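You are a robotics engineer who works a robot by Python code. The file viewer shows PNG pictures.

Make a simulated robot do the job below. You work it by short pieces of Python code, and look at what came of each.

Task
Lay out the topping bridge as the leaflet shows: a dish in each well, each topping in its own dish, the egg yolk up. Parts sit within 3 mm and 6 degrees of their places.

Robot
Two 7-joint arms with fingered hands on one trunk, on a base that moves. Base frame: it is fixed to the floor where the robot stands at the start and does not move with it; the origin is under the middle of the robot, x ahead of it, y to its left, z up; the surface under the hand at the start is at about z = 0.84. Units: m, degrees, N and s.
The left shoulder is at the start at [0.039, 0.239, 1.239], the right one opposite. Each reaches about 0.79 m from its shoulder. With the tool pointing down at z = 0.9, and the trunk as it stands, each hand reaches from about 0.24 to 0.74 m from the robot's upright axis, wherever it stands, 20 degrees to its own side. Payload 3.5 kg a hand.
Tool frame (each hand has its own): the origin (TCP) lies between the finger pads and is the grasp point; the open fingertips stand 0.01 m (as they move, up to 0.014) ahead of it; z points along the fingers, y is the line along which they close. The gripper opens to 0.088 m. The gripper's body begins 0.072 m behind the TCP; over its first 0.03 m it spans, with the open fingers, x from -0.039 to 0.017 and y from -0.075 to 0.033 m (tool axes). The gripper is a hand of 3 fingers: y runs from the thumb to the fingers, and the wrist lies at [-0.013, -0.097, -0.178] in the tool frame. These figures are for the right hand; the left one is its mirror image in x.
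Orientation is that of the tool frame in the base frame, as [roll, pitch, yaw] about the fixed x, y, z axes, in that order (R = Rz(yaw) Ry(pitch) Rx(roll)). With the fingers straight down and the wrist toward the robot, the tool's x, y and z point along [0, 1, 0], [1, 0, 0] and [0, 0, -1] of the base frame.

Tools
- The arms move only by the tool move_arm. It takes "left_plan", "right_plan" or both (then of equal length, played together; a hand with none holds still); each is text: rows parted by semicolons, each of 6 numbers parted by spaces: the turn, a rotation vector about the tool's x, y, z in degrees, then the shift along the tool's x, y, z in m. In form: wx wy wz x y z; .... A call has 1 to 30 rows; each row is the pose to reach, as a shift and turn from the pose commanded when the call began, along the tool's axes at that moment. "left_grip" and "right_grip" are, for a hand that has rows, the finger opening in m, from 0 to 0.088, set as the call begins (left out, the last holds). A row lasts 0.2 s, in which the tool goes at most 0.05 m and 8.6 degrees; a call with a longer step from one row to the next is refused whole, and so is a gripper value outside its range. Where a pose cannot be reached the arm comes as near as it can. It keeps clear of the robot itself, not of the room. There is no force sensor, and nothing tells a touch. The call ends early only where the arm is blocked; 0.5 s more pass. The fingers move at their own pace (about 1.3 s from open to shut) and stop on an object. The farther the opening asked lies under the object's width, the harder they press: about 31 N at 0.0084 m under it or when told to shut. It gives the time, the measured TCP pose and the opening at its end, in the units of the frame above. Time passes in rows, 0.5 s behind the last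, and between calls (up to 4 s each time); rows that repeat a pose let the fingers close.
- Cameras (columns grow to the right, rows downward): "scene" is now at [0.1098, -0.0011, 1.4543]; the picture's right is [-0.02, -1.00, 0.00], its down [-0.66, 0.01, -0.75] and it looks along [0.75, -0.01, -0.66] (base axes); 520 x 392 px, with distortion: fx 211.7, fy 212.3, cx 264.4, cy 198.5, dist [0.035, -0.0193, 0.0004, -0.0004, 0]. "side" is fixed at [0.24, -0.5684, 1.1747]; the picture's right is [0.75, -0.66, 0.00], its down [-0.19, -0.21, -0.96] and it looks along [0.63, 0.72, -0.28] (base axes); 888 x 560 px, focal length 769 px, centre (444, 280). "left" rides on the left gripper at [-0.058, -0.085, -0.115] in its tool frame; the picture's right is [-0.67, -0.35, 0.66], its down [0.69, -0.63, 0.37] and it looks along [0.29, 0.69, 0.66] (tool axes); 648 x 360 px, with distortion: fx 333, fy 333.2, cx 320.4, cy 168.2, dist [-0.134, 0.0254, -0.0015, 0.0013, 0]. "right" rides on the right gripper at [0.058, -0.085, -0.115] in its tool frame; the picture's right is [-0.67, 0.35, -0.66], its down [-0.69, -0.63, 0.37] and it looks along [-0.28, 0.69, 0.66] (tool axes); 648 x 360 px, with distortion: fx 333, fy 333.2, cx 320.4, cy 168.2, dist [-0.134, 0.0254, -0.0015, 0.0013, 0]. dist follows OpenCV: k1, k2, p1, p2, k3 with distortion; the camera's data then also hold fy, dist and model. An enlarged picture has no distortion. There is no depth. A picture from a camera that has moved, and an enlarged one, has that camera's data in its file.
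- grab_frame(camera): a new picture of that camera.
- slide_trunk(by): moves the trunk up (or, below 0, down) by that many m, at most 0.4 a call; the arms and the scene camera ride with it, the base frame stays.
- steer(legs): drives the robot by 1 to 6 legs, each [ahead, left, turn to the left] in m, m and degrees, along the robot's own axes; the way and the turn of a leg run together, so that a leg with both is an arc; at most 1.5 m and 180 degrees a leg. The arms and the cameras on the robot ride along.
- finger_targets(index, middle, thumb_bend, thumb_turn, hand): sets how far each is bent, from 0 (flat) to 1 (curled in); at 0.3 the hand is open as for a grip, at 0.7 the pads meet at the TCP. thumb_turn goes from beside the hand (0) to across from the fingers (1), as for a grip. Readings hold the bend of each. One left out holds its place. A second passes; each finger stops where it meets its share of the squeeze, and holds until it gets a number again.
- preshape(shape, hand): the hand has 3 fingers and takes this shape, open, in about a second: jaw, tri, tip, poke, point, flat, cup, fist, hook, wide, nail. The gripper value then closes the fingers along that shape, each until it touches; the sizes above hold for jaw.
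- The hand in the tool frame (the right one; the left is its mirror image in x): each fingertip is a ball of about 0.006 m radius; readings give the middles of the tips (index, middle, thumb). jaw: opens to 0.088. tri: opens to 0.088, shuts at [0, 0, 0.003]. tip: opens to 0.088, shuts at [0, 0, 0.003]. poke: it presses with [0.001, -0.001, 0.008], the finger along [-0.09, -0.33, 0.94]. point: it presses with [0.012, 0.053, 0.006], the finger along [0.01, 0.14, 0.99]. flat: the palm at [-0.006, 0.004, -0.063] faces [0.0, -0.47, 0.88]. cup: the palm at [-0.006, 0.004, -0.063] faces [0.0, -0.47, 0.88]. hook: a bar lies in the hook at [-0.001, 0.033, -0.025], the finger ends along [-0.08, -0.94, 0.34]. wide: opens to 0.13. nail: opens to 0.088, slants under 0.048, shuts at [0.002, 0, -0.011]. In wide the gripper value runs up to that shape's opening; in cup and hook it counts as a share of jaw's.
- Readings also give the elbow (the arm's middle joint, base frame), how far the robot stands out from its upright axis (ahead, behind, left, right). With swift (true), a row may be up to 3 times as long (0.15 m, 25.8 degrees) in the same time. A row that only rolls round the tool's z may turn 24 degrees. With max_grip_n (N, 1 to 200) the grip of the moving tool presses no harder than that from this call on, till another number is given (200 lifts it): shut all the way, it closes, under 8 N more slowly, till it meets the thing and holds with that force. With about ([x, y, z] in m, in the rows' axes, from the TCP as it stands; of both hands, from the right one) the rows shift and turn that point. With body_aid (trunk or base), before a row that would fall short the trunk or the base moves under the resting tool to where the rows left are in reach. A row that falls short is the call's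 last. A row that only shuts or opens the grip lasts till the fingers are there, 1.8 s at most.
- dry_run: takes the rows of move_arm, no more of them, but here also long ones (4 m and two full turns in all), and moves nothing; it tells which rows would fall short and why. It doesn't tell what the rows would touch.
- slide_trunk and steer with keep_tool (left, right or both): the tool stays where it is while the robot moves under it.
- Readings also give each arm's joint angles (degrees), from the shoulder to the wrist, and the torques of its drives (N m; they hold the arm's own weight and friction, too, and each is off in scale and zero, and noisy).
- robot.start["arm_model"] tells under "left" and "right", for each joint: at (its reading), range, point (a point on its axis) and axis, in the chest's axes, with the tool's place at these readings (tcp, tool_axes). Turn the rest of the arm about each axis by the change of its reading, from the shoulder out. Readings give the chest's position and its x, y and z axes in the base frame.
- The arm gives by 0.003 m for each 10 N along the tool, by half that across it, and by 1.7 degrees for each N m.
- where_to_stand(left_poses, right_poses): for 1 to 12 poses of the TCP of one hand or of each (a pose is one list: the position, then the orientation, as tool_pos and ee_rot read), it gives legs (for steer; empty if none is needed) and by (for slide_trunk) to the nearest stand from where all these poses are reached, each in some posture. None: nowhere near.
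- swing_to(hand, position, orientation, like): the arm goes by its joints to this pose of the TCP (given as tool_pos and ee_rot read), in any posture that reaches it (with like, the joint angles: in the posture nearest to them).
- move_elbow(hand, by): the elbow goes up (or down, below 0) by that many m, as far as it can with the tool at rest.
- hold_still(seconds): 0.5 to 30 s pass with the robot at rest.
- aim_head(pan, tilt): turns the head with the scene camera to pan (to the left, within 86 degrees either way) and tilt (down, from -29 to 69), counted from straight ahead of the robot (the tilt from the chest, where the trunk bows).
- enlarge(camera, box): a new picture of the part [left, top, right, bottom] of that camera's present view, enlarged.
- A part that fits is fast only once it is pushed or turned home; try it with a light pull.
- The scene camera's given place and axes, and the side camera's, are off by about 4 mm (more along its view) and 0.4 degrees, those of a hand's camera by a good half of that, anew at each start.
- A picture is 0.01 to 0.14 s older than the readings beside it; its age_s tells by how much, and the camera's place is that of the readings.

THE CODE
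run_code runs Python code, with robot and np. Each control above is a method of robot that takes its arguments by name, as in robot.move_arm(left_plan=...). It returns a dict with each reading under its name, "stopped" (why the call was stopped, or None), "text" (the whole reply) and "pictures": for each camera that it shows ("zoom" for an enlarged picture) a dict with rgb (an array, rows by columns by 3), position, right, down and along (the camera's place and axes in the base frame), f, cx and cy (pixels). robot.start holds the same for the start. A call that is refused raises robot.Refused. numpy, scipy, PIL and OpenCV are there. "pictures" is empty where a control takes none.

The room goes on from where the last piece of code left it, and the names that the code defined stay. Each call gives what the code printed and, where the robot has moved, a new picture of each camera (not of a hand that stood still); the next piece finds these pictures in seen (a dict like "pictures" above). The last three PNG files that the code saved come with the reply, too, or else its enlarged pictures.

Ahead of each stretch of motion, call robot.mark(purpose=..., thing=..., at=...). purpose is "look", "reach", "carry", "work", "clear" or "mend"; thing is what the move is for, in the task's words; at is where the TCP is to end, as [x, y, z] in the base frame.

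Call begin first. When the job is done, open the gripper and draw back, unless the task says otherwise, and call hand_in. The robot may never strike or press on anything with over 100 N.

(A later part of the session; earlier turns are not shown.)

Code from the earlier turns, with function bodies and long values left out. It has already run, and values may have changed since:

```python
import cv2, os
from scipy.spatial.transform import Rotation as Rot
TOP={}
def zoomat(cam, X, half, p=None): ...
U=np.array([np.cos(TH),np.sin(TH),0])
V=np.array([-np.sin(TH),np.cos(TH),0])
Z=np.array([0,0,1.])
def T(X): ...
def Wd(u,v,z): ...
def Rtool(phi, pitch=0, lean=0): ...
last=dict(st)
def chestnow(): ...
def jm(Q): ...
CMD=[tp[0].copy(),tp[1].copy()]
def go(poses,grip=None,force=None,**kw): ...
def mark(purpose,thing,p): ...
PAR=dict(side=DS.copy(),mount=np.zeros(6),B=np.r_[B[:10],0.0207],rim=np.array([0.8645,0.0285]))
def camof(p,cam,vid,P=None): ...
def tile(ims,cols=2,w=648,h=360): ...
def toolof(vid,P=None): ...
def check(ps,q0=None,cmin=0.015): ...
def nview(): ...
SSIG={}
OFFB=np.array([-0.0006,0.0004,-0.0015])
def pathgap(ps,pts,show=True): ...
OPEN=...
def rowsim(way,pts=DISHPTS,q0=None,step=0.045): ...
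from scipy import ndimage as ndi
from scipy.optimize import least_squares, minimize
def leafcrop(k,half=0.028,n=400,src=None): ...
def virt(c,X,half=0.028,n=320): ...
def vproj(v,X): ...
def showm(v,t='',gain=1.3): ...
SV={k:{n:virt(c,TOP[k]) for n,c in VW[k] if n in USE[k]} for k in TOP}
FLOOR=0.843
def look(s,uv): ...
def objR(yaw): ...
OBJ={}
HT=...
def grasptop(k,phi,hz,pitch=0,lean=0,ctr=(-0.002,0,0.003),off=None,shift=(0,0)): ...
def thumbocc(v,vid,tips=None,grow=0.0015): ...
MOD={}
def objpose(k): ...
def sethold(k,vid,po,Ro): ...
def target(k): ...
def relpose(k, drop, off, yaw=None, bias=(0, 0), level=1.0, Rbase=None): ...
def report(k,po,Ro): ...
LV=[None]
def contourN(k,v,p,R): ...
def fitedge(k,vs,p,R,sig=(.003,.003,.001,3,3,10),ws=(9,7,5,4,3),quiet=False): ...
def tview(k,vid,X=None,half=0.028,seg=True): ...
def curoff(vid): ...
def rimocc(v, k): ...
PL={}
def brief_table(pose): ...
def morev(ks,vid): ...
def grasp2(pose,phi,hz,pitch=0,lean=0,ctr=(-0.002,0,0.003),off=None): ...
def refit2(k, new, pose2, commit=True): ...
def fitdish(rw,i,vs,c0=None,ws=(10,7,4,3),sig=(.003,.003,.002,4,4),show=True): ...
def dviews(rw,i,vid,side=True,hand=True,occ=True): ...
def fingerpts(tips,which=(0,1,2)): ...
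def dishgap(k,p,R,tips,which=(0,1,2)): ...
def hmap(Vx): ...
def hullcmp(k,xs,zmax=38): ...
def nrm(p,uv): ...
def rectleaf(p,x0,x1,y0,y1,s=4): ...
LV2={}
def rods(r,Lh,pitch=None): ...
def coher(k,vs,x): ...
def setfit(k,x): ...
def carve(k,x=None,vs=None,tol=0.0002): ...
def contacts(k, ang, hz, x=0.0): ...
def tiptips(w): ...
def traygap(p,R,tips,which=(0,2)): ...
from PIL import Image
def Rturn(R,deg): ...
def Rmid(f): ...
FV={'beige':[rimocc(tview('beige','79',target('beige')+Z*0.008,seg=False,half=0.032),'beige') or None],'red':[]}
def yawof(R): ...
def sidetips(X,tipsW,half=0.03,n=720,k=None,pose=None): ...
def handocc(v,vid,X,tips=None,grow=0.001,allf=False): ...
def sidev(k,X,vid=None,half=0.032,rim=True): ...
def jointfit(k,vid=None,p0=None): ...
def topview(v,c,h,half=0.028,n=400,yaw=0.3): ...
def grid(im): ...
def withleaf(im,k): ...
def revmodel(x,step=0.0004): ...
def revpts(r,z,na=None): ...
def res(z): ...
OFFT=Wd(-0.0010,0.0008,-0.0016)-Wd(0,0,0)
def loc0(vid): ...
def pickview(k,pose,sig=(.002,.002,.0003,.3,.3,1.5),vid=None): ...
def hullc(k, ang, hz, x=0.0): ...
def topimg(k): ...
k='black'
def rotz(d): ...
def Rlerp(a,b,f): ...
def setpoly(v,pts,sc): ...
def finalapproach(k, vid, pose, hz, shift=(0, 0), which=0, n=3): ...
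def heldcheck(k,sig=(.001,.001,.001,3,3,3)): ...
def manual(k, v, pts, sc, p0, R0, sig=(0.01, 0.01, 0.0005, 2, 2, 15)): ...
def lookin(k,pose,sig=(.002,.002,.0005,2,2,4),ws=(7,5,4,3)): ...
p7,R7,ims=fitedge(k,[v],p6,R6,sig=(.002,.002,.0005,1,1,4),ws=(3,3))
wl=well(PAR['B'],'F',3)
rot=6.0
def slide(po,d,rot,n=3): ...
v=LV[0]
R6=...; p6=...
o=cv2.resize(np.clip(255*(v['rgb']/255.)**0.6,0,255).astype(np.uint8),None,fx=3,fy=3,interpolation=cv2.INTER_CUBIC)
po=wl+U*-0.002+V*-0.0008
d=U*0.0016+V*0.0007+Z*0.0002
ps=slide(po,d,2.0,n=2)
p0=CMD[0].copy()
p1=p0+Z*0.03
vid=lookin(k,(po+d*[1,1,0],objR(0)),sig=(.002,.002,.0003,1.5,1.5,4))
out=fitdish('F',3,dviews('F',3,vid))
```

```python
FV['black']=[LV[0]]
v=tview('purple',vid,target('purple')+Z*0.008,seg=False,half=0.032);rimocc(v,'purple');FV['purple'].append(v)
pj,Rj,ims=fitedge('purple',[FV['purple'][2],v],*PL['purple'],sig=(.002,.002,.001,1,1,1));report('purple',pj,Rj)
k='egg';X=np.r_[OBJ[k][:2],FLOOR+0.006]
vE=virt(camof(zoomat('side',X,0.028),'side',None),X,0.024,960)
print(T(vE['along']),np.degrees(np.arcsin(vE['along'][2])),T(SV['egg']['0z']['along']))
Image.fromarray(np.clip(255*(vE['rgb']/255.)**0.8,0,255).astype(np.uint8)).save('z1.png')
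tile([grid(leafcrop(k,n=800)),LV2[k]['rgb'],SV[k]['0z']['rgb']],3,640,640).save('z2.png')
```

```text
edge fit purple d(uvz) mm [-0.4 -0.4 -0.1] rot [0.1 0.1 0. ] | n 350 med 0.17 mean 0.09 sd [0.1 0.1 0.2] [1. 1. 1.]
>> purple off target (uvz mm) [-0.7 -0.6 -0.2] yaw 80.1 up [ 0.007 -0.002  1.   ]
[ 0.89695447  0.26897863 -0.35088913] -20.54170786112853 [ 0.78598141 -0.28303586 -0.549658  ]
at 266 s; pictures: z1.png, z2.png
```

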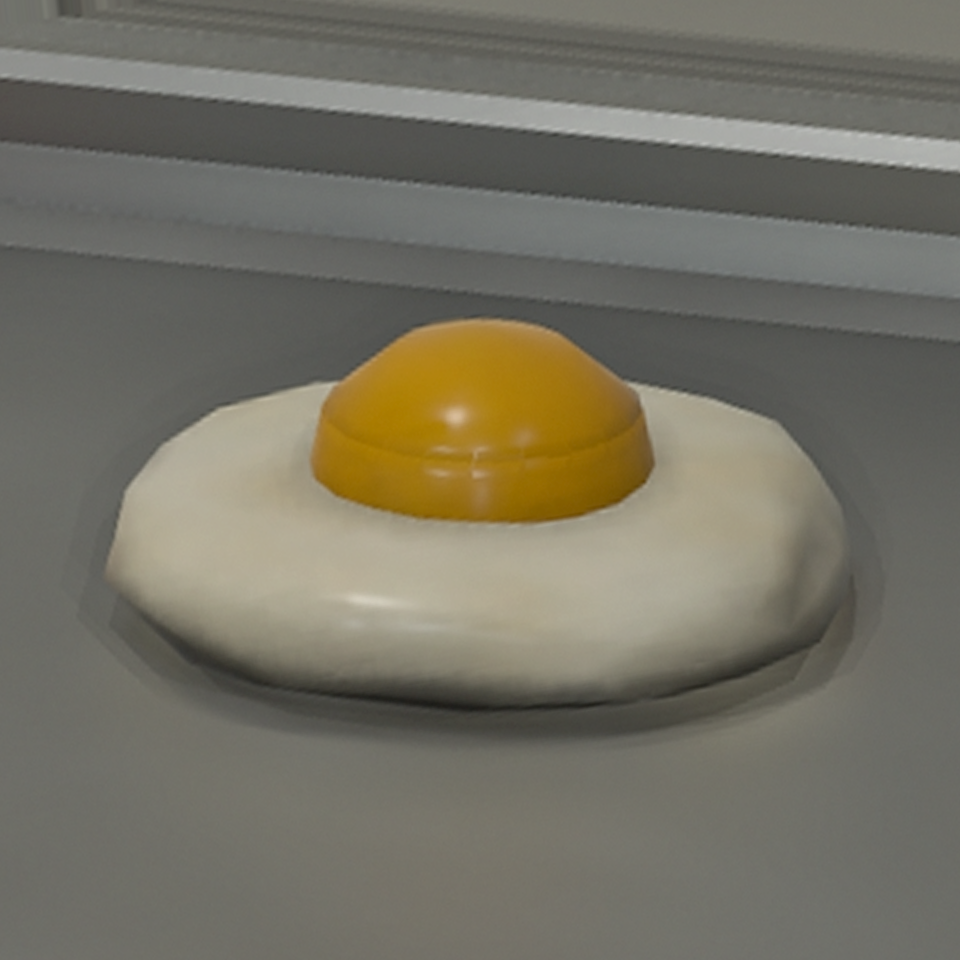

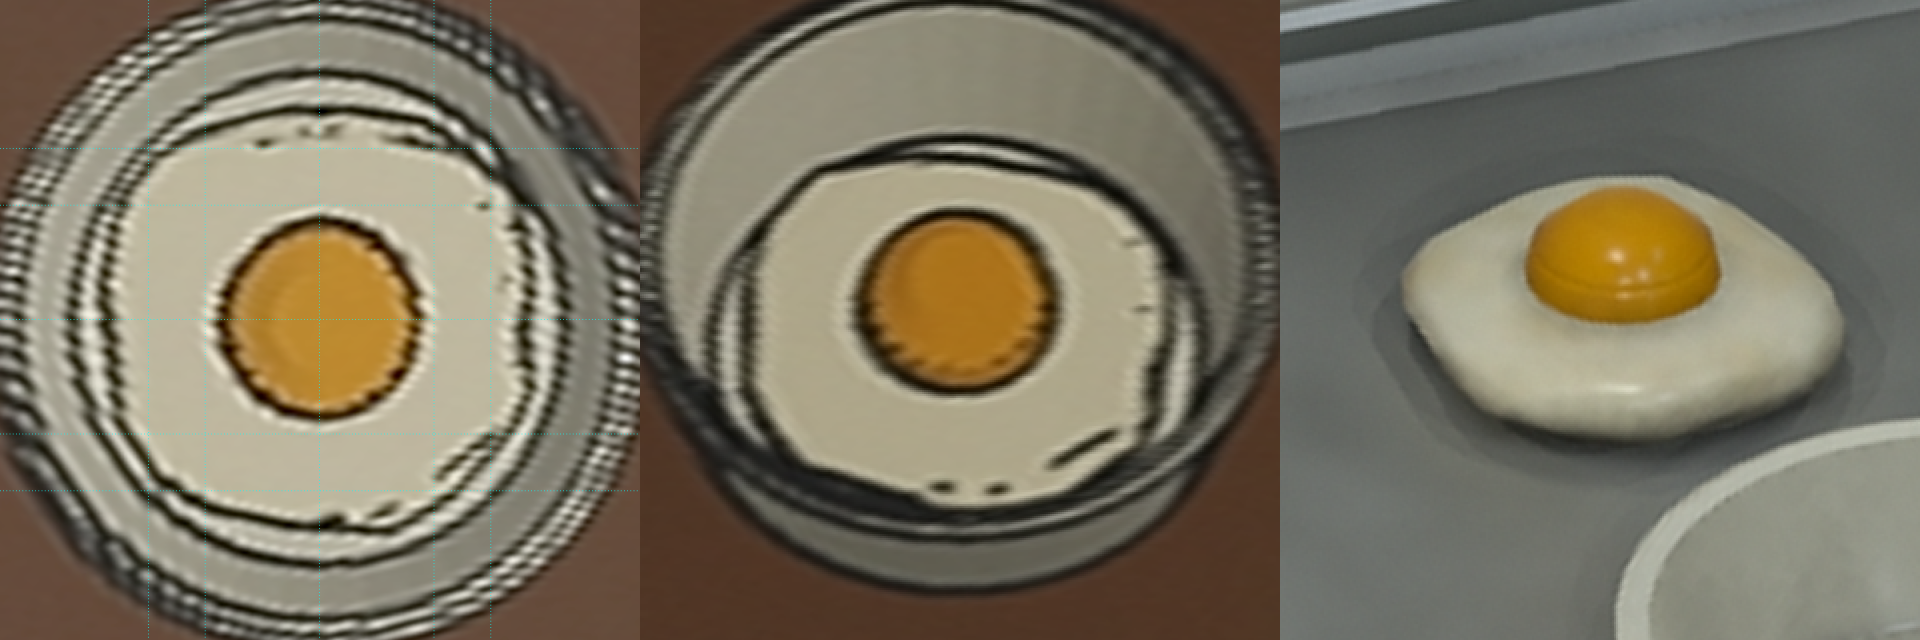

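```python
lc=leafcrop('egg',n=800).astype(np.float32).mean(2);th=np.radians(np.arange(0,360,3));rr=np.arange(0.015,0.0225,0.0001)
P=np.stack([399.5-np.sin(th)[:,None]*rr/0.056*800,399.5-np.cos(th)[:,None]*rr/0.056*800],-1);pol=look(cv2.GaussianBlur(lc,(0,0),2.5),P)
C=pol/255+np.clip((rr-0.0203)/0.001,0,1)*0.35;C=np.r_[C[-20:],C,C[:20]];Tm=0.004*(np.arange(len(rr))[:,None]-np.arange(len(rr)))**2
acc=C[0];bp=[]
for c in C[1:]:
    M=acc[None]+Tm;bp.append(M.argmin(1));acc=M.min(1)+c
j=acc.argmin();path=[j]
for b in bp[::-1]: j=b[j];path.append(j)
REGG=ndi.gaussian_filter1d(rr[np.array(path[::-1][20:-20])],0.8,mode='wrap');print((REGG[::5]*1e3).round(1))
im=leafcrop('egg',n=800).copy()
for t,r in zip(th,REGG): cv2.circle(im,(int(399.5-np.sin(t)*r/0.056*800),int(399.5-np.cos(t)*r/0.056*800)),2,(255,0,0),-1)
def eggwhite(ze=0.0042,hz=0.0042,n=2.6,dr=-0.0003,na=None,m=30):
    t=th if na is None else np.linspace(0,2*np.pi,na,endpoint=False);R_=np.interp(t,th,REGG,period=2*np.pi)+dr
    ph=np.linspace(-np.pi/2,np.pi/2,m);f=np.abs(np.cos(ph))**(2/n);z=np.maximum(ze+hz*np.sign(ph)*np.abs(np.sin(ph))**(2/n),0)
    return np.stack([f[:,None]*R_*np.cos(t),f[:,None]*R_*np.sin(t),z[:,None]+0*t],-1).reshape(-1,3)
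tile([im]+[showm(v,n) for n,v in SV['egg'].items()],3,640,640).save('z1.png')
```

```text
[18.4 18.6 19.3 20.1 20.1 19.2 18.6 18.7 19.6 19.6 19.  18.2 18.1 19.1 19.2 19.  19.2 18.9 18.  18.8 20.1 19.6 19.5 18.7]
at 266 s; pictures: z1.png
```

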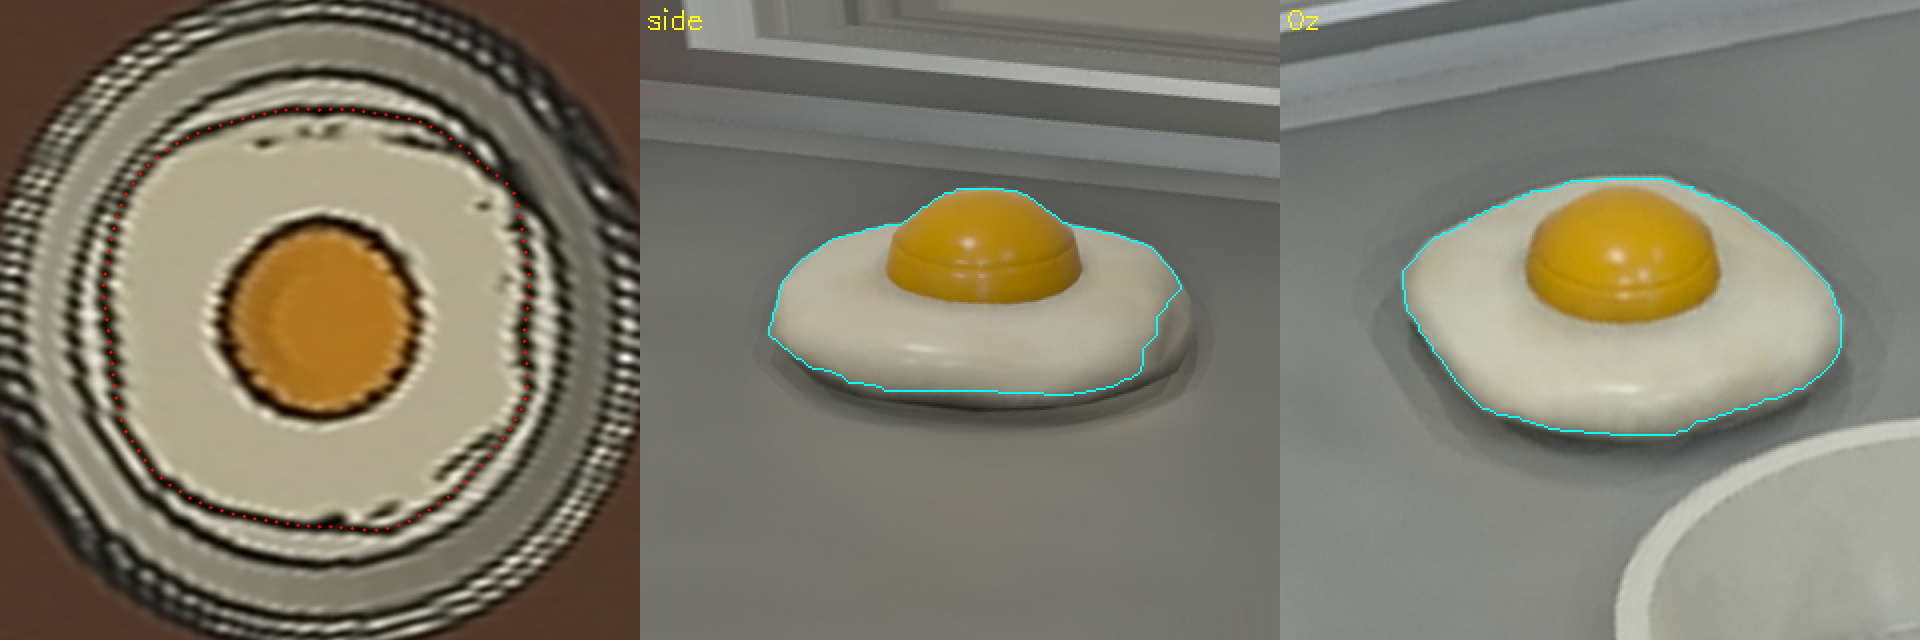

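```python
def dens(pts,n=4):
    pts=np.array(pts,float);q=np.roll(pts,-1,0);return np.concatenate([pts+(q-pts)*f for f in np.arange(n)/n])
vE['X']=X
E1=np.array([(106,570),(126,495),(162,445),(215,408),(290,388),(335,381),(480,372),(630,383),(700,395),(778,420),(812,470),(843,515),(853,570),(845,605),(820,643),(760,668),(680,692),(580,704),(480,709),(370,701),(265,686),(200,662),(150,625),(122,595)],float)
E2=(np.array([(122,283),(128,262),(150,236),(215,197),(275,179),(330,176),(385,177),(440,207),(500,250),(545,282),(560,315),(560,345),(535,385),(480,408),(400,435),(350,438),(290,434),(205,412),(160,360),(135,318)])+.5)/2-.5
EV=[(vE,E1),(SV['egg']['0z'],E2)]
YK=[np.array([482,463.]),(np.array([343,272.])+.5)/2-.5]
def eggres(z,EV,YK):
    yaw=z[0];c=np.r_[OBJ['egg'][:2]+z[1:3]*1e-3,FLOOR];M=c+eggwhite(z[3]*1e-3,z[4]*1e-3,z[5],z[6]*1e-3,na=60,m=21)@objR(yaw).T;r=[]
    for i,((v,E),yk) in enumerate(zip(EV,YK)):
        s=np.linalg.norm(v['X']-v['position'])/v['f']*1e3;o=z[8+2*i:10+2*i]/s;a=np.arctan2(np.sin(DA)*1.0,np.cos(DA)*abs(v['along'][2]+0*DA)**0.7);D=np.c_[np.cos(a),np.sin(a)]
        r+=[(((vproj(v,M)+o)@D.T).max(0)-(E@D.T).max(0))*s,(vproj(v,c+Z*z[7]*1e-3)+o-yk)*s*2]
    return np.r_[np.concatenate(r),z[8:]*0.5,(z[3]-4.2)*0.5,(z[4]-4.2)*0.5,(z[5]-2.6),(z[6]+0.3)*1,(z[7]-z[3]-z[4])*2]
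DA=np.radians(np.arange(0,360,10.))
out=[]
for y in range(0,360,10):
    f=least_squares(lambda x:eggres(np.r_[y,x],EV,YK),np.r_[0,0,4.2,4.2,2.6,-0.3,8.4,np.zeros(4)]+0.01,max_nfev=12,diff_step=None);out.append((f.cost,y,f.x))
print([(y,round(c,1)) for c,y,x in out]);b=min(out,key=lambda t:t[0]);print(b[1],b[2].round(2))
```

```text
[(0, np.float64(13.0)), (10, np.float64(11.3)), (20, np.float64(12.1)), (30, np.float64(15.8)), (40, np.float64(20.0)), (50, np.float64(21.9)), (60, np.float64(21.2)), (70, np.float64(18.5)), (80, np.float64(15.2)), (90, np.float64(12.1)), (100, np.float64(10.1)), (110, np.float64(9.8)), (120, np.float64(11.4)), (130, np.float64(15.1)), (140, np.float64(19.6)), (150, np.float64(21.7)), (160, np.float64(19.6)), (170, np.float64(14.6)), (180, np.float64(10.8)), (190, np.float64(10.5)), (200, np.float64(13.1)), (210, np.float64(16.5)), (220, np.float64(20.1)), (230, np.float64(23.2)), (240, np.float64(24.4)), (250, np.float64(22.2)), (260, np.float64(16.5)), (270, np.float64(9.8)), (280, np.float64(5.9)), (290, np.float64(6.9)), (300, np.float64(11.2)), (310, np.float64(15.7)), (320, np.float64(19.0)), (330, np.float64(20.5)), (340, np.float64(19.6)), (350, np.float64(16.4))]
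280 [-2.61 -1.55  3.98  4.08  2.81 -0.28  7.95 -0.16  0.01 -0.39  0.17]
at 266 s; pictures: none, as the robot has not moved
```

```python
f=least_squares(lambda x:eggres(x,EV,YK),np.r_[b[1],b[2]],max_nfev=30);xe=f.x;print(xe.round(2),f.cost)
k='egg';EGG0=OBJ[k][:2].copy();OBJ[k]=np.r_[EGG0+xe[1:3]*1e-3,xe[0]-360];TOP[k][:2]=OBJ[k][:2]
def eggmodel(xe):
    W=eggwhite(xe[3]*1e-3,xe[4]*1e-3,xe[5],xe[6]*1e-3,na=300,m=161);z0=xe[7]*1e-3
    pr=np.array([(8.7,-0.5),(8.0,3.0),(6.2,4.8),(4,6.4),(2,7.1),(0,7.3)])*1e-3;s=np.linspace(0,5,40);Y=revpts(np.interp(s,range(6),pr[:,0]),z0+np.interp(s,range(6),pr[:,1]))
    P=np.r_[W,Y];return P[np.unique(np.round(P/0.0003).astype(int),axis=0,return_index=True)[1]]
MOD[k]=eggmodel(xe);HT[k]=MOD[k][:,2].max();print(len(MOD[k]),HT[k],T(np.r_[OBJ[k][:2],0]))
for hz in(7,7.5,8,8.5,9,10): print(hz,[tuple(float(a) for a in contacts(k,ang,hz/1e3)) for ang in(90,270)])
cp,cR=chestnow()
for phi in(0,13,25):
  for lean in(-10,0,10):
    p,R=grasptop(k,phi,0.008,0,lean,ctr=(0,0,0.003));print(phi,lean,'pick',brief_table((p,R)),traygap(p+OFFT,R,tiptips(0.046)))
    p2_,R2_=grasp2((target(k)+Z*0.017,None),phi+77,0.008,0,lean,ctr=(0,0,0.003));print('      place',brief_table((p2_,R2_)))
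o=np.clip(255*(vE['rgb']/255.)**0.8,0,255).astype(np.uint8).copy()
for q in vproj(vE,objpose(k)[0]+MOD[k][::7]@objpose(k)[1].T): o[int(q[1]),int(q[0])]=(255,0,0)
Image.fromarray(o).save('z1.png')
```

```text
[283.5   -2.65  -1.53   3.98   4.08   2.82  -0.29   7.96  -0.14   0.    -0.38   0.16] 5.475406445279147
30254 0.015259763857433106 [ 0.98566785 -0.34914389  0.        ]
7 [(23.9, 19.0, 6.0), (23.3, 19.0, -5.0)]
7.5 [(23.7, 23.0, 6.0), (23.1, 23.0, -5.0)]
8 [(23.5, 27.0, 5.0), (22.9, 27.0, -5.0)]
8.5 [(23.2, 30.0, 6.0), (22.6, 30.0, -5.0)]
9 [(22.9, 34.0, 6.0), (22.3, 34.0, -5.0)]
10 [(22.0, 43.0, 6.0), (21.4, 43.0, -5.0)]
0 -10 pick -46:b25 j28 -35:b25 j23 -26:b25 j18 -13:b25 j12 4:b25 j4 q4=64 (array([ 5.1, 66.5]), array([-0.2, -0.2]))
      place -43:l22 j31 -34:l25 j31 -26:l29 j31 -16:l34 j32 -5:l34 j29 5:l34 j24 13:l34 j20 33:l34 j5 q4=108
0 0 pick -41:b25 j25 -32:b25 j20 -23:b25 j16 -19:b25 j15 -4:b25 j8 5:b25 j5 q4=57 (array([ 5.6, 66.5]), array([-0.3, -0.3]))
      place -45:l39 j36 -32:l45 j37 -27:l48 j37 -13:l51 j33 -6:l51 j29 3:l51 j24 13:l51 j19 20:l51 j15 35:l51 j3 q4=107
0 10 pick -43:b25 j24 -31:b25 j19 -28:b25 j18 -15:b25 j13 -3:b25 j9 2:b25 j7 13:b25 j4 q4=46 (array([ 5.1, 66.5]), array([-0.2, -0.2]))
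      place -44:l57 j43 -35:l63 j43 -28:l66 j40 -14:l66 j34 -4:l66 j29 4:l66 j24 19:l66 j17 24:l66 j14 33:l66 j8 q4=100
13 -10 pick -44:b27 j26 -34:b27 j21 -26:b27 j18 -11:b27 j11 1:b27 j6 11:b27 j3 q4=60 (array([ 6.3, 65.7]), array([-0.2, -0.2]))
      place -46:l33 j34 -34:l38 j35 -24:l43 j35 -15:l50 j33 -6:l56 j29 4:l56 j23 13:l56 j19 30:l56 j7 30:l56 j7 q4=104
13 0 pick -47:b27 j26 -38:b27 j22 -24:b27 j17 -5:b27 j10 4:b27 j6 10:b27 j5 q4=48 (array([ 5.7, 65.7]), array([-0.3, -0.3]))
      place -48:l49 j41 -35:l57 j42 -22:l64 j38 -17:l67 j36 -5:l67 j30 3:l67 j25 16:l67 j19 22:l67 j15 31:l67 j10 q4=101
13 10 pick -42:b26 j23 -36:b26 j21 -29:b26 j19 -12:b26 j15 -6:b26 j14 0:b26 j12 18:b26 j7 22:b26 j3 q4=29 (array([ 4.5, 65.7]), array([-0.2, -0.2]))
      place -44:l65 j49 -34:l71 j46 -22:l80 j40 -14:l83 j37 -7:l83 j33 3:l83 j29 15:l83 j23 20:l83 j21 31:l83 j16 39:s69 j3 q4=93
25 -10 pick -46:b31 j26 -32:b31 j20 -24:b31 j17 -13:b31 j12 -7:b31 j10 4:b31 j6 10:b31 j4 q4=53 (array([ 7.8, 63.8]), array([-0.2, -0.2]))
      place -42:l47 j39 -34:l51 j39 -26:l55 j39 -18:l60 j35 -6:l68 j29 5:l73 j23 16:l73 j18 24:l73 j13 33:s73 j6 q4=103
25 0 pick -49:b30 j25 -37:b30 j21 -25:b30 j18 -12:b30 j14 -4:b30 j12 0:b30 j11 17:b30 j7 26:b30 j4 q4=36 (array([ 6.5, 63.8]), array([-0.3, -0.3]))
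      place -43:l59 j47 -34:l65 j46 -23:l74 j41 -13:l82 j36 -4:l85 j32 3:l85 j28 10:l85 j25 24:l85 j18 30:s82 j14 q4=95
25 10 pick none (array([ 5.2, 63.8]), array([-0.2, -0.2]))
      place -45:l50 j54 -34:l64 j49 -26:l71 j45 -14:l83 j40 -5:l90 j37 5:l100 j32 16:l100 j23 23:l100 j16 33:s84 j3 q4=88
at 266 s; pictures: z1.png
```

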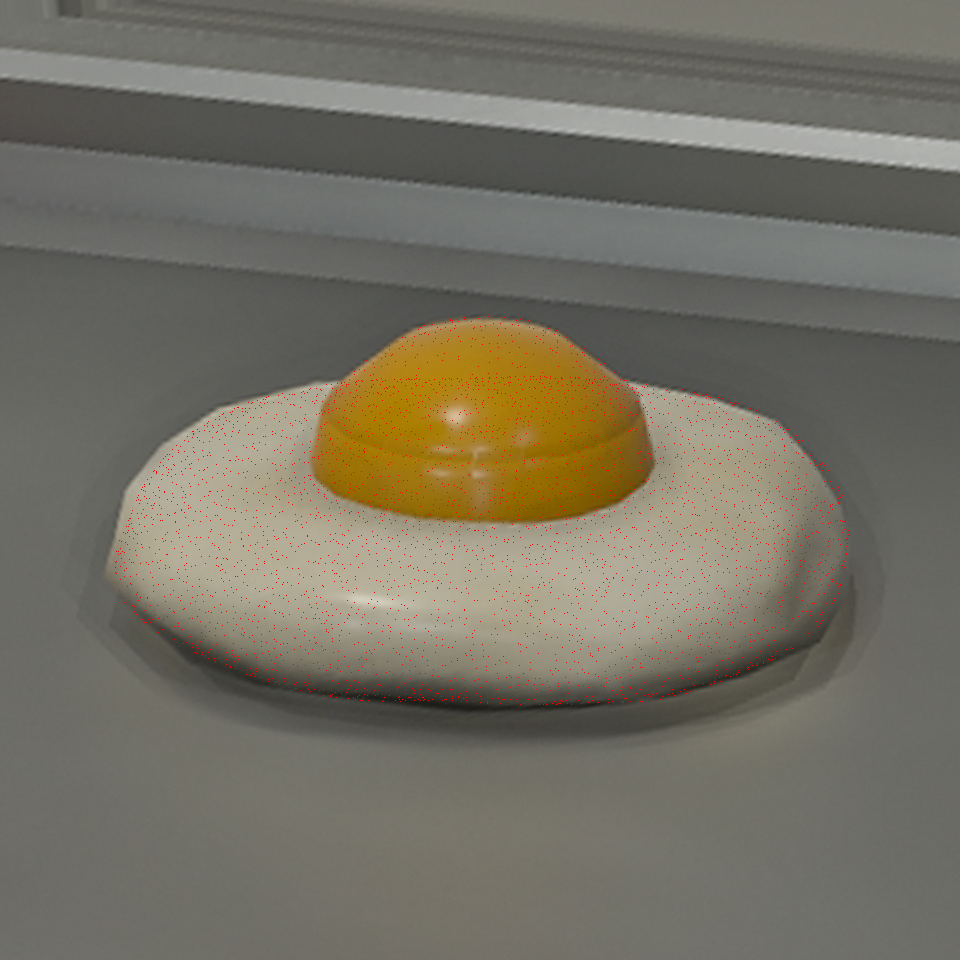

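```python
def anglesof(R,guess):
    f=least_squares(lambda x:Rot.from_matrix(Rtool(*x).T@R).as_rotvec(),guess);return tuple(f.x)
A0=anglesof(CMD[1],(182,-4,-12));A1=(13.5,0,-4);print(A0)
pg,Rg=grasptop(k,A1[0],0.008,A1[1],A1[2],ctr=(0,-0.0005,0.003))
way=[tuple(CMD),(Wd(0.822,0.08,0.945),Rlerp(A0,A1,0.1)),(Wd(0.86,-0.08,0.945),Rlerp(A0,A1,0.48)),(Wd(0.94,-0.28,0.92),Rlerp(A0,A1,0.88)),(pg+Z*0.04,Rg),(pg+Z*0.024,Rg)]
ps,qq=rowsim(way,OPEN);print(jm(qq).round(0),(pathgap(ps,OPEN,False)*1e3).round(0));assert check(ps)
mark('reach','egg',pg);go(ps,grip=0.044,force=3)
vid,pose=pickview(k,objpose(k),sig=(.002,.002,.0003,.3,.3,4))
nv=morev(['pink','yellow'],vid)
```

```text
(np.float64(181.76941817137592), np.float64(-4.310768392250386), np.float64(-13.036248173280534))
22 rows q [-56.  31.  64.  58.  94. -49. -13.] sw -12 leaf [93, 97, 102, 107, 114, 123, 133, 144, 156, 171, 182, 182, 182, 182, 182, 182, 182, 182, 182, 181, 180, 179] {'back': 0.027} gap 0.031
[21. 23. 23. 19. 16. 13. 10.  8.  6.  4.  2.  2.  2.  2.  2.  2.  2.  2.  3.  6.  7. 10.] [42. 31. 52. 54. 49. 49. 49. 49. 89. 89. 89. 88. 86. 84. 81. 55. 72. 68. 41. 55. 43. 25.]
22 rows; pred q [-56.  31.  64.  58.  94. -49. -13.] sw -12 jm 2 {'back': 0.027, 'table': 0.035} every row is in reach
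t 271.1 stop None | TCP(uvz) [ 0.9901 -0.3504  0.8787] phi 13.5 zax [ 0.012 -0.067 -0.998] w 0.0427 | q [-46.5, 29.1, 81.7, 56.5, 82.5, -61.9, -14.2] elb [ 0.621 -0.292  1.089] chest z 1.2389
EXTRA {"right joints allow a turn about the tool's z of": [120.0, -30.0]}
   err mm [ 3.  -0.8 -0.9] deg [ 0.2  0.1 -0. ] swivel -34 leaf 0.172 tips [[0.0009, 0.028, 0.0037], [-0.0076, -0.0031, -0.0402], [-0.0003, -0.028, 0.0029]]
view 109 no bridge in view; true-cmd [ 1.1  1.6 -2.6]
  edge fit egg d(uvz) mm [-0.   0.6  0. ] rot [ 0.1 -0.1  0.7] | n 211 med 0.16 mean -0.04 sd [0.2 0.1 0.3] [0.3 0.3 1.8]
tips in object frame [[-0.3, 30.7, 30.0], [0.2, -25.3, 31.2]] object in tool frame [ 1.5 -2.6 21.9]
at 271 s; pictures: scene, right, side, z1.png, z2.png
```

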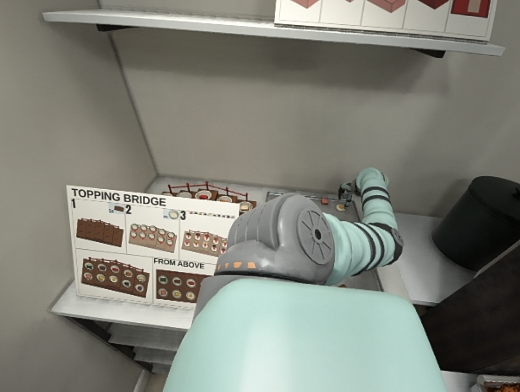

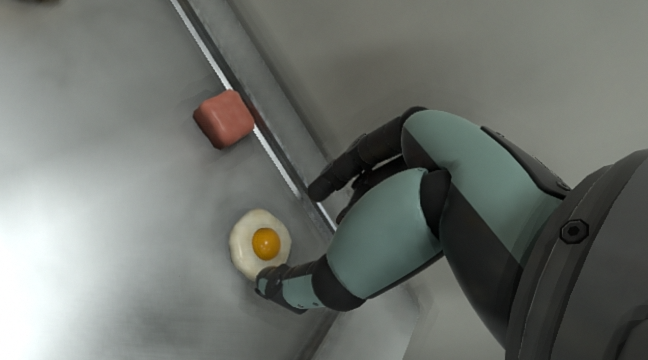

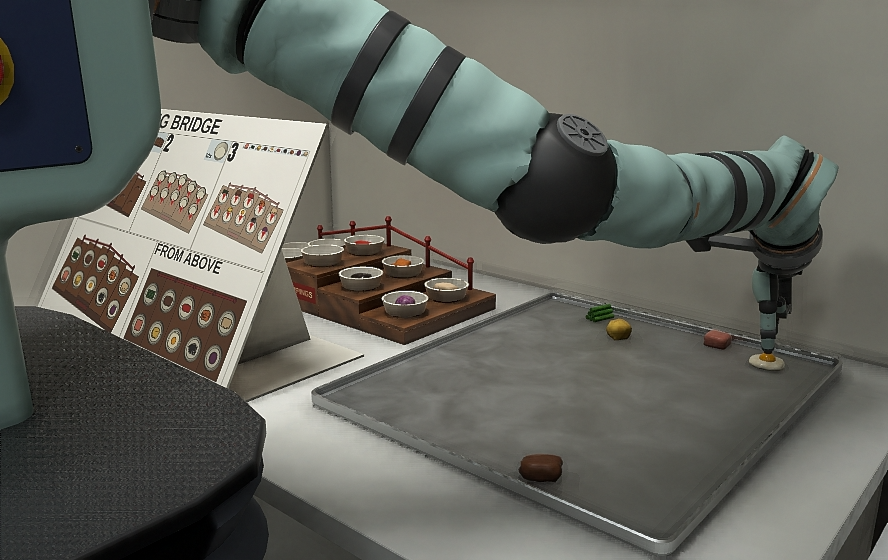

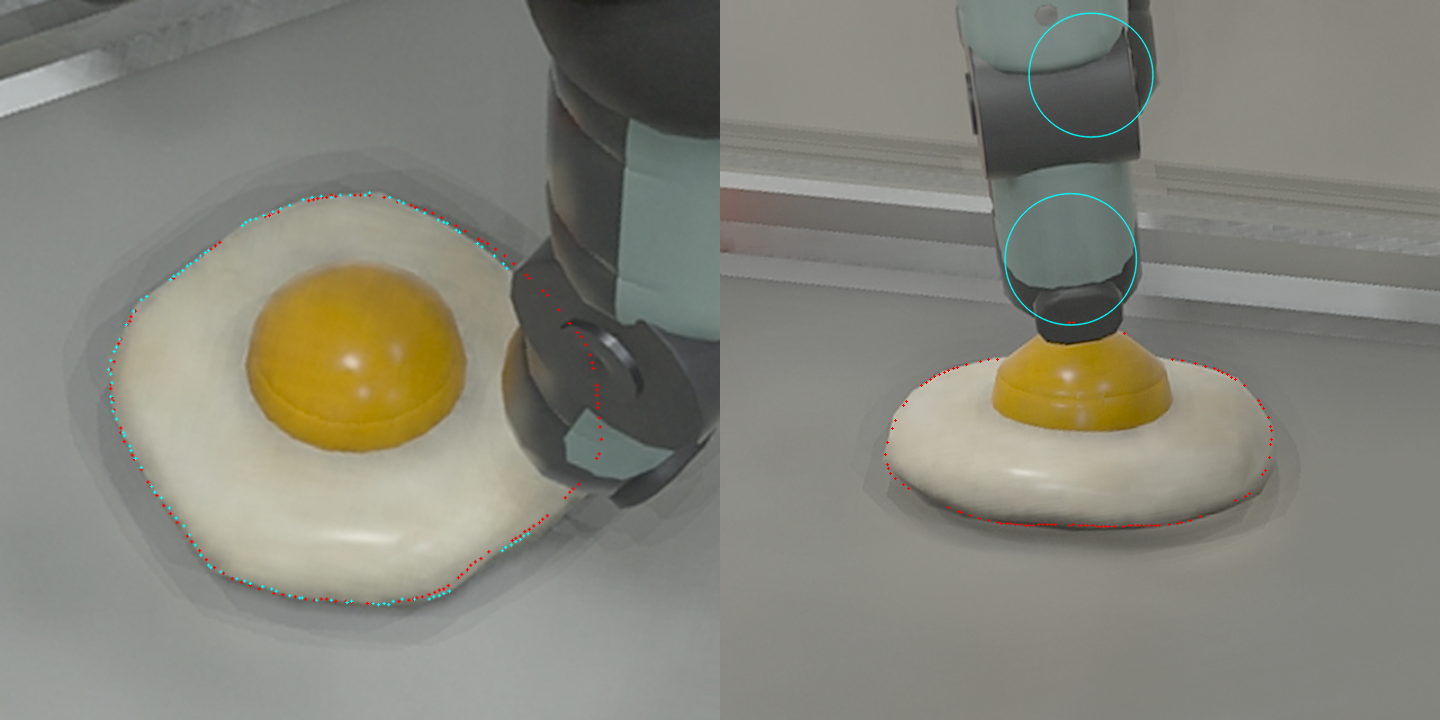

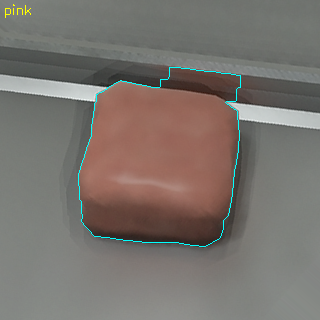

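```python
PK109=nv['pink'];EGV=LV[0]
p,R=toolof(vid);tips=np.array(last['right_fingertips'])[[0,2]]
Rn=Rtool(14,1.0,-4);Rt=R@CMD[1].T@Rn;mid=tips.mean(0)
d=pose[0]+Z*0.0071+pose[1]@np.array([0,0.0003,0])-(p+Rt@mid);print(T(d)*1e3,((p+d+tips@Rt.T-pose[0])@pose[1]*1e3).round(1))
p0=CMD[0].copy();mark('reach','egg',p0+d)
ps=[(p0+d*np.array([a,a,b]),Rn) for a,b in((0.9,0.35),(1,0.78),(1,1))];assert check(ps,cmin=0.008);go(ps)
vid,pose1=pickview(k,pose,sig=(.002,.002,.0003,.3,.3,2))
```

```text
[ -2.30119606  -0.58759407 -23.52591298] [[ -0.5  28.3   7. ]
 [  0.5 -27.7   7.2]]
3 rows; pred q [-44.  28.  82.  55.  82. -58. -19.] sw -35 jm 20 {'back': 0.029, 'table': 0.01} every row is in reach
t 272.0 stop None | TCP(uvz) [ 0.9849 -0.3498  0.8566] phi 14.0 zax [ 0.029 -0.065 -0.997] w 0.0427 | q [-44.5, 28.2, 81.8, 53.8, 82.5, -58.6, -19.6] elb [ 0.617 -0.288  1.08 ] chest z 1.2389
EXTRA {"right joints allow a turn about the tool's z of": [120.0, -20.0]}
   err mm [0.1 0.4 0.5] deg [ 0.3   0.   -0.07] swivel -35 leaf 0.169 tips [[0.0009, 0.028, 0.0037], [-0.0076, -0.0031, -0.0402], [-0.0003, -0.028, 0.0029]]
view 110 no bridge in view; true-cmd [ 0.2  0.9 -1.5]
  edge fit egg d(uvz) mm [-0.  -0.7 -0. ] rot [ 0.1 -0.   0.2] | n 201 med 0.15 mean 0.01 sd [0.3 0.1 0.3] [0.3 0.3 1.5]
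tips in object frame [[-0.5, 27.4, 8.0], [0.2, -28.6, 8.4]] object in tool frame [-0.1  0.7 -0.5]
at 272 s; pictures: scene, right, side, z1.png
```

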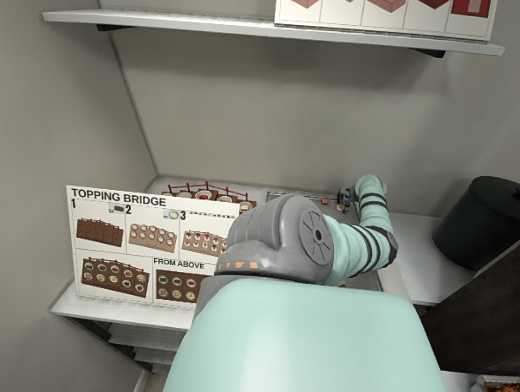

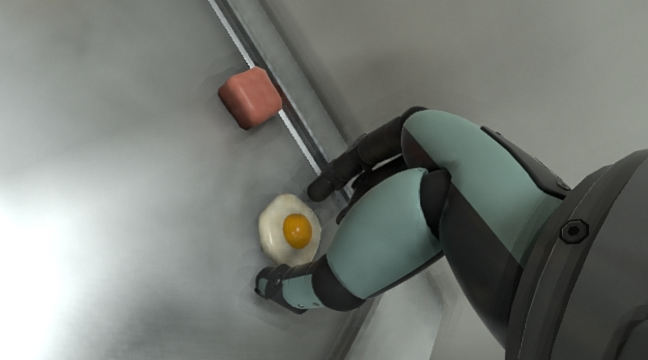

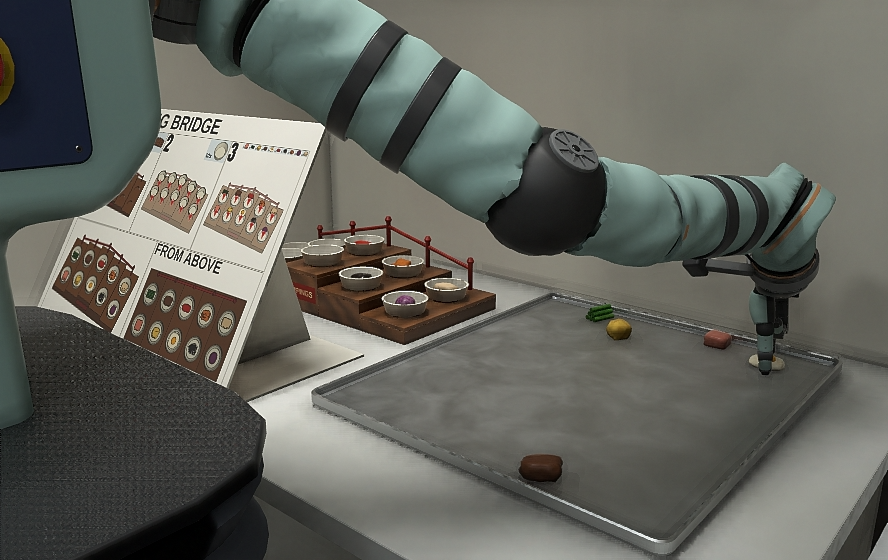

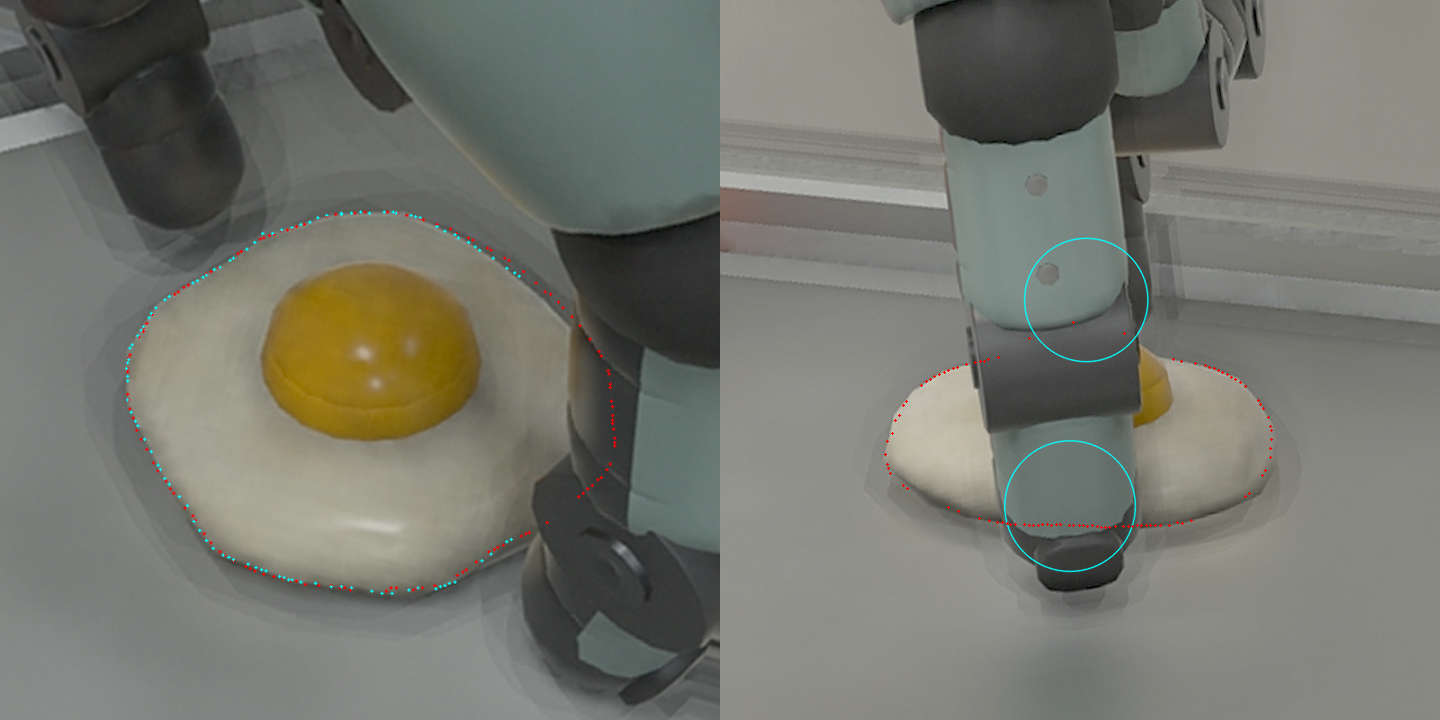

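```python
p1=CMD[0]-Z*0.0014+pose1[1][:,1]*0.0005;go([(p1,CMD[1])]);go([tuple(CMD)],grip=0.0,force=3)
vid,pose2=pickview(k,pose1,sig=(.002,.002,.0006,1,1,2));sethold(k,vid,*pose2);Image.open('z1.png').save('z2.png')
pr,Rr=relpose(k,0.026,OFFB);mark('carry','egg',pr)
p0=CMD[0].copy();w0=last['right_width']
go([(p0+Z*0.003,CMD[1]),(p0+Z*0.009,CMD[1]),(p0+Z*0.016,CMD[1])])
vid,hp=heldcheck(k)
```

```text
t 272.6 stop None | TCP(uvz) [ 0.9856 -0.3493  0.8557] phi 13.9 zax [ 0.029 -0.065 -0.997] w 0.0435 | q [-44.3, 28.4, 81.7, 53.5, 82.4, -58.5, -19.7] elb [ 0.617 -0.286  1.079] chest z 1.2389
EXTRA {"right joints allow a turn about the tool's z of": [120.0, -20.0]}
   err mm [0.3 0.8 1. ] deg [ 0.3  -0.    0.03] swivel -35 leaf 0.169 tips [[0.0009, 0.028, 0.0037], [-0.0076, -0.0031, -0.0402], [0.0002, -0.0292, 0.0025]]
t 273.9 stop None | TCP(uvz) [ 0.9855 -0.3492  0.8558] phi 14.1 zax [ 0.03  -0.061 -0.998] w 0.0318 | q [-44.4, 28.4, 81.7, 53.6, 82.4, -58.5, -19.6] elb [ 0.617 -0.286  1.079] chest z 1.2392
EXTRA {"right joints allow a turn about the tool's z of": [120.0, -20.0]}
   err mm [0.2 0.9 1.1] deg [ 0.2   0.2  -0.07] swivel -35 leaf 0.168 tips [[0.0001, 0.0209, 0.0028], [-0.0069, -0.0026, -0.0428], [-0.0003, -0.0229, 0.0017]]
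view 111 no bridge in view; true-cmd [-1.2  0.6  0. ]
  edge fit egg d(uvz) mm [-0.9 -1.   0. ] rot [ 0.2 -0.4 -0.6] | n 179 med 0.10 mean 0.00 sd [0.5 0.1 0.5] [0.8 0.6 1.5]
tips in object frame [[-0.8, 20.5, 8.9], [-0.3, -23.3, 9.9]] object in tool frame [-0.8  0.5 -0.3]
in hand: base centre [ 0.   0.4 11.7] a-axis angle -90.3 up [-0.074  0.003 -0.997]
t 275.0 stop None | TCP(uvz) [ 0.9834 -0.3498  0.8698] phi 14.0 zax [ 0.03  -0.064 -0.997] w 0.0162 | q [-46.0, 27.7, 81.7, 56.9, 82.7, -60.2, -16.5] elb [ 0.613 -0.293  1.082] chest z 1.2392
EXTRA {"right joints allow a turn about the tool's z of": [120.0, -30.0]}
   err mm [-1.9  0.3 -0.9] deg [ 0.2  -0.    0.03] swivel -34 leaf 0.170 tips [[0.0003, 0.0157, 0.004], [-0.0063, -0.0035, -0.0399], [0.0003, -0.0164, 0.0034]]
view 112 no bridge in view; true-cmd [-0.5  1.  -1.7]
  edge fit egg d(uvz) mm [ 0.7 -1.3  0.5] rot [ 1.9  7.8 -0.2] | n 69 med 0.19 mean 0.09 sd [0.7 0.5 0.7] [1.9 0.9 2.8]
tips in object frame [[-2.4, 14.9, 8.9], [-2.0, -17.0, 5.4]]
at 275 s; pictures: scene, right, side, z2.png, z1.png
```

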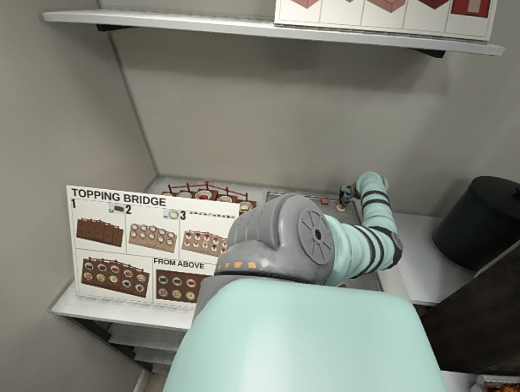

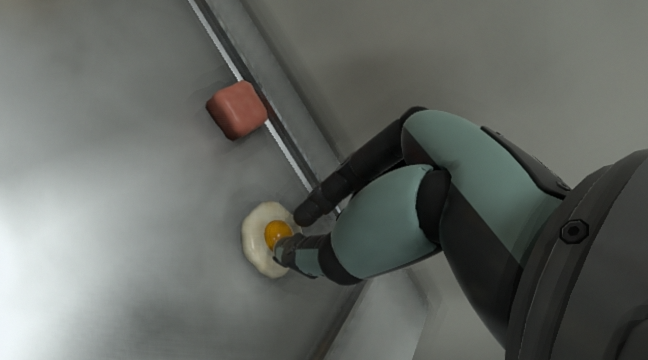

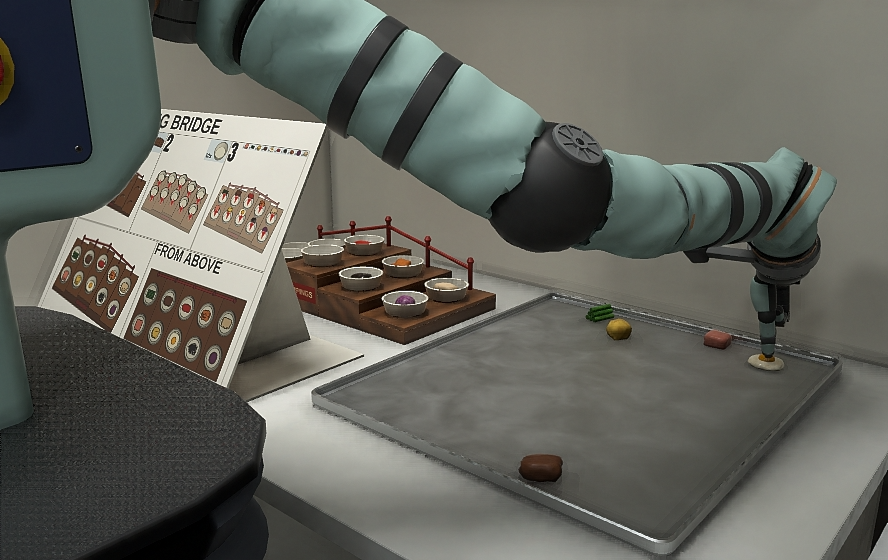

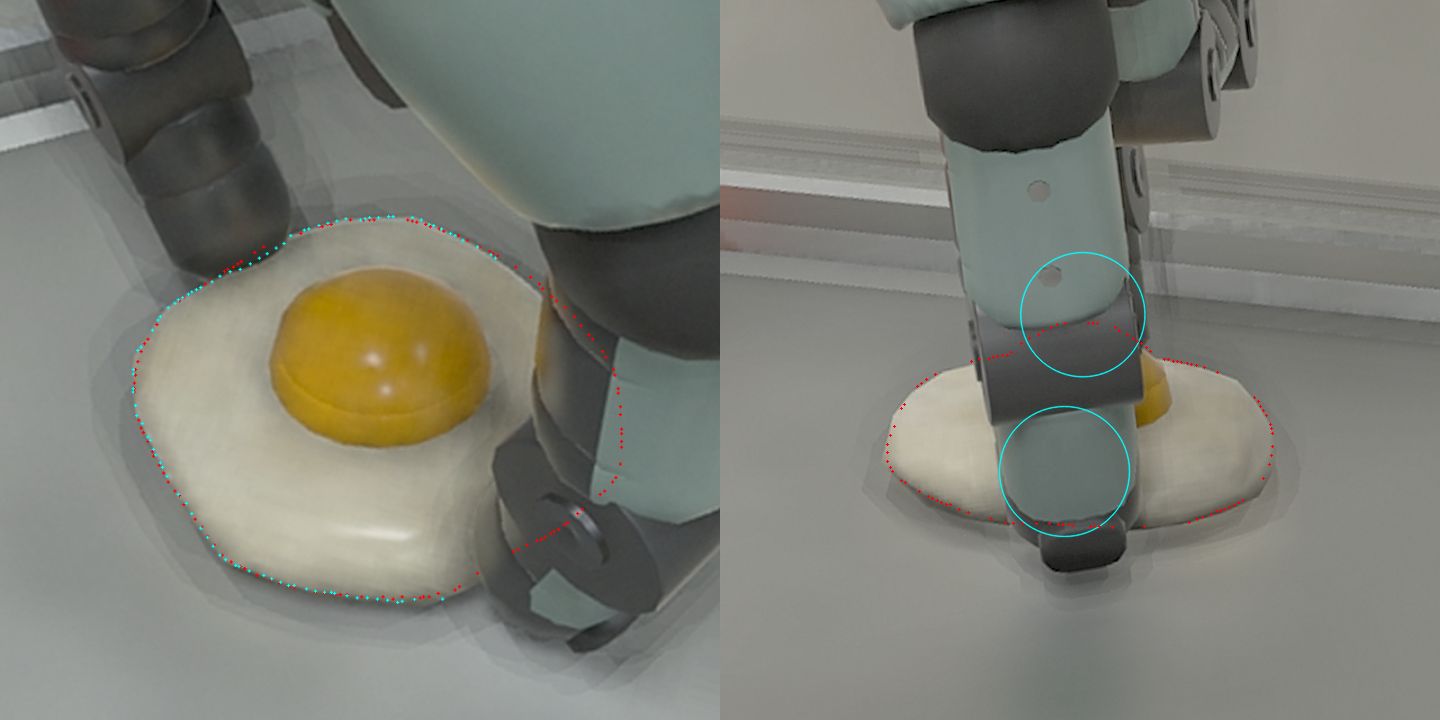

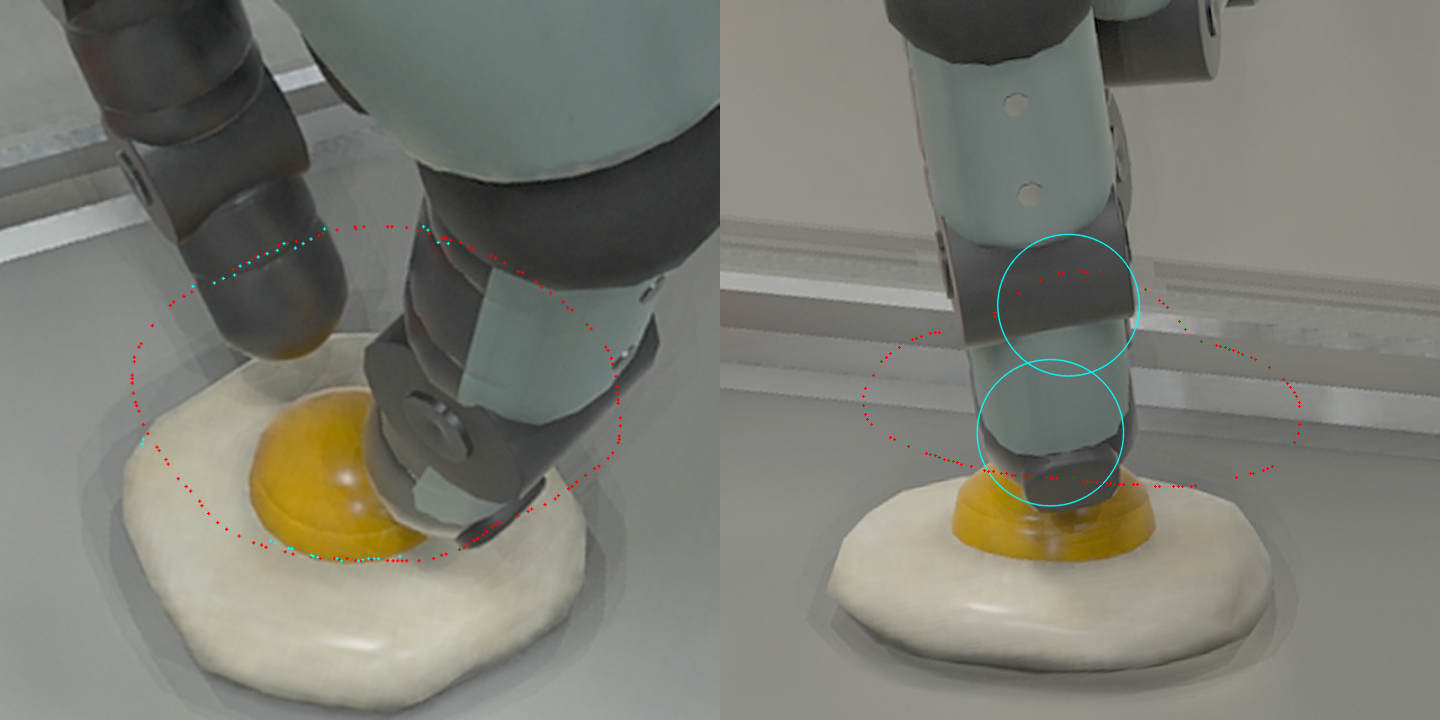

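```python
r=robot.grab_frame(camera='right');print({a:r[a] for a in r if a.startswith('right') and a in('right_width','right_fingertips','right_bend')},r['text'][:200])
vid=nview();loc0(vid)
v=thumbocc(tview(k,vid,pose1[0]+Z*0.008,seg=False),vid)
p8,R8,ims=fitedge(k,[v],pose2[0],pose2[1],sig=(.003,.003,.0003,.3,.3,4),ws=(16,12,9,7,5,4,3));print(T(p8),yawof(R8))
tile(ims+[sidetips(p8+Z*0.012,[],k=k,pose=(p8,R8),half=0.034)],2,720,720).save('z1.png')
```

```text
{} taken
view 113 no bridge in view; true-cmd [-0.5  1.2 -1.7]
  edge fit egg d(uvz) mm [0.7 1.4 0. ] rot [ 0.1 -0.  -1. ] | n 184 med 0.17 mean -0.02 sd [0.3 0.1 0.3] [0.3 0.3 1.9]
[ 0.98550809 -0.34874428  0.84307752] -77.200507270591
at 275 s; pictures: z1.png
```

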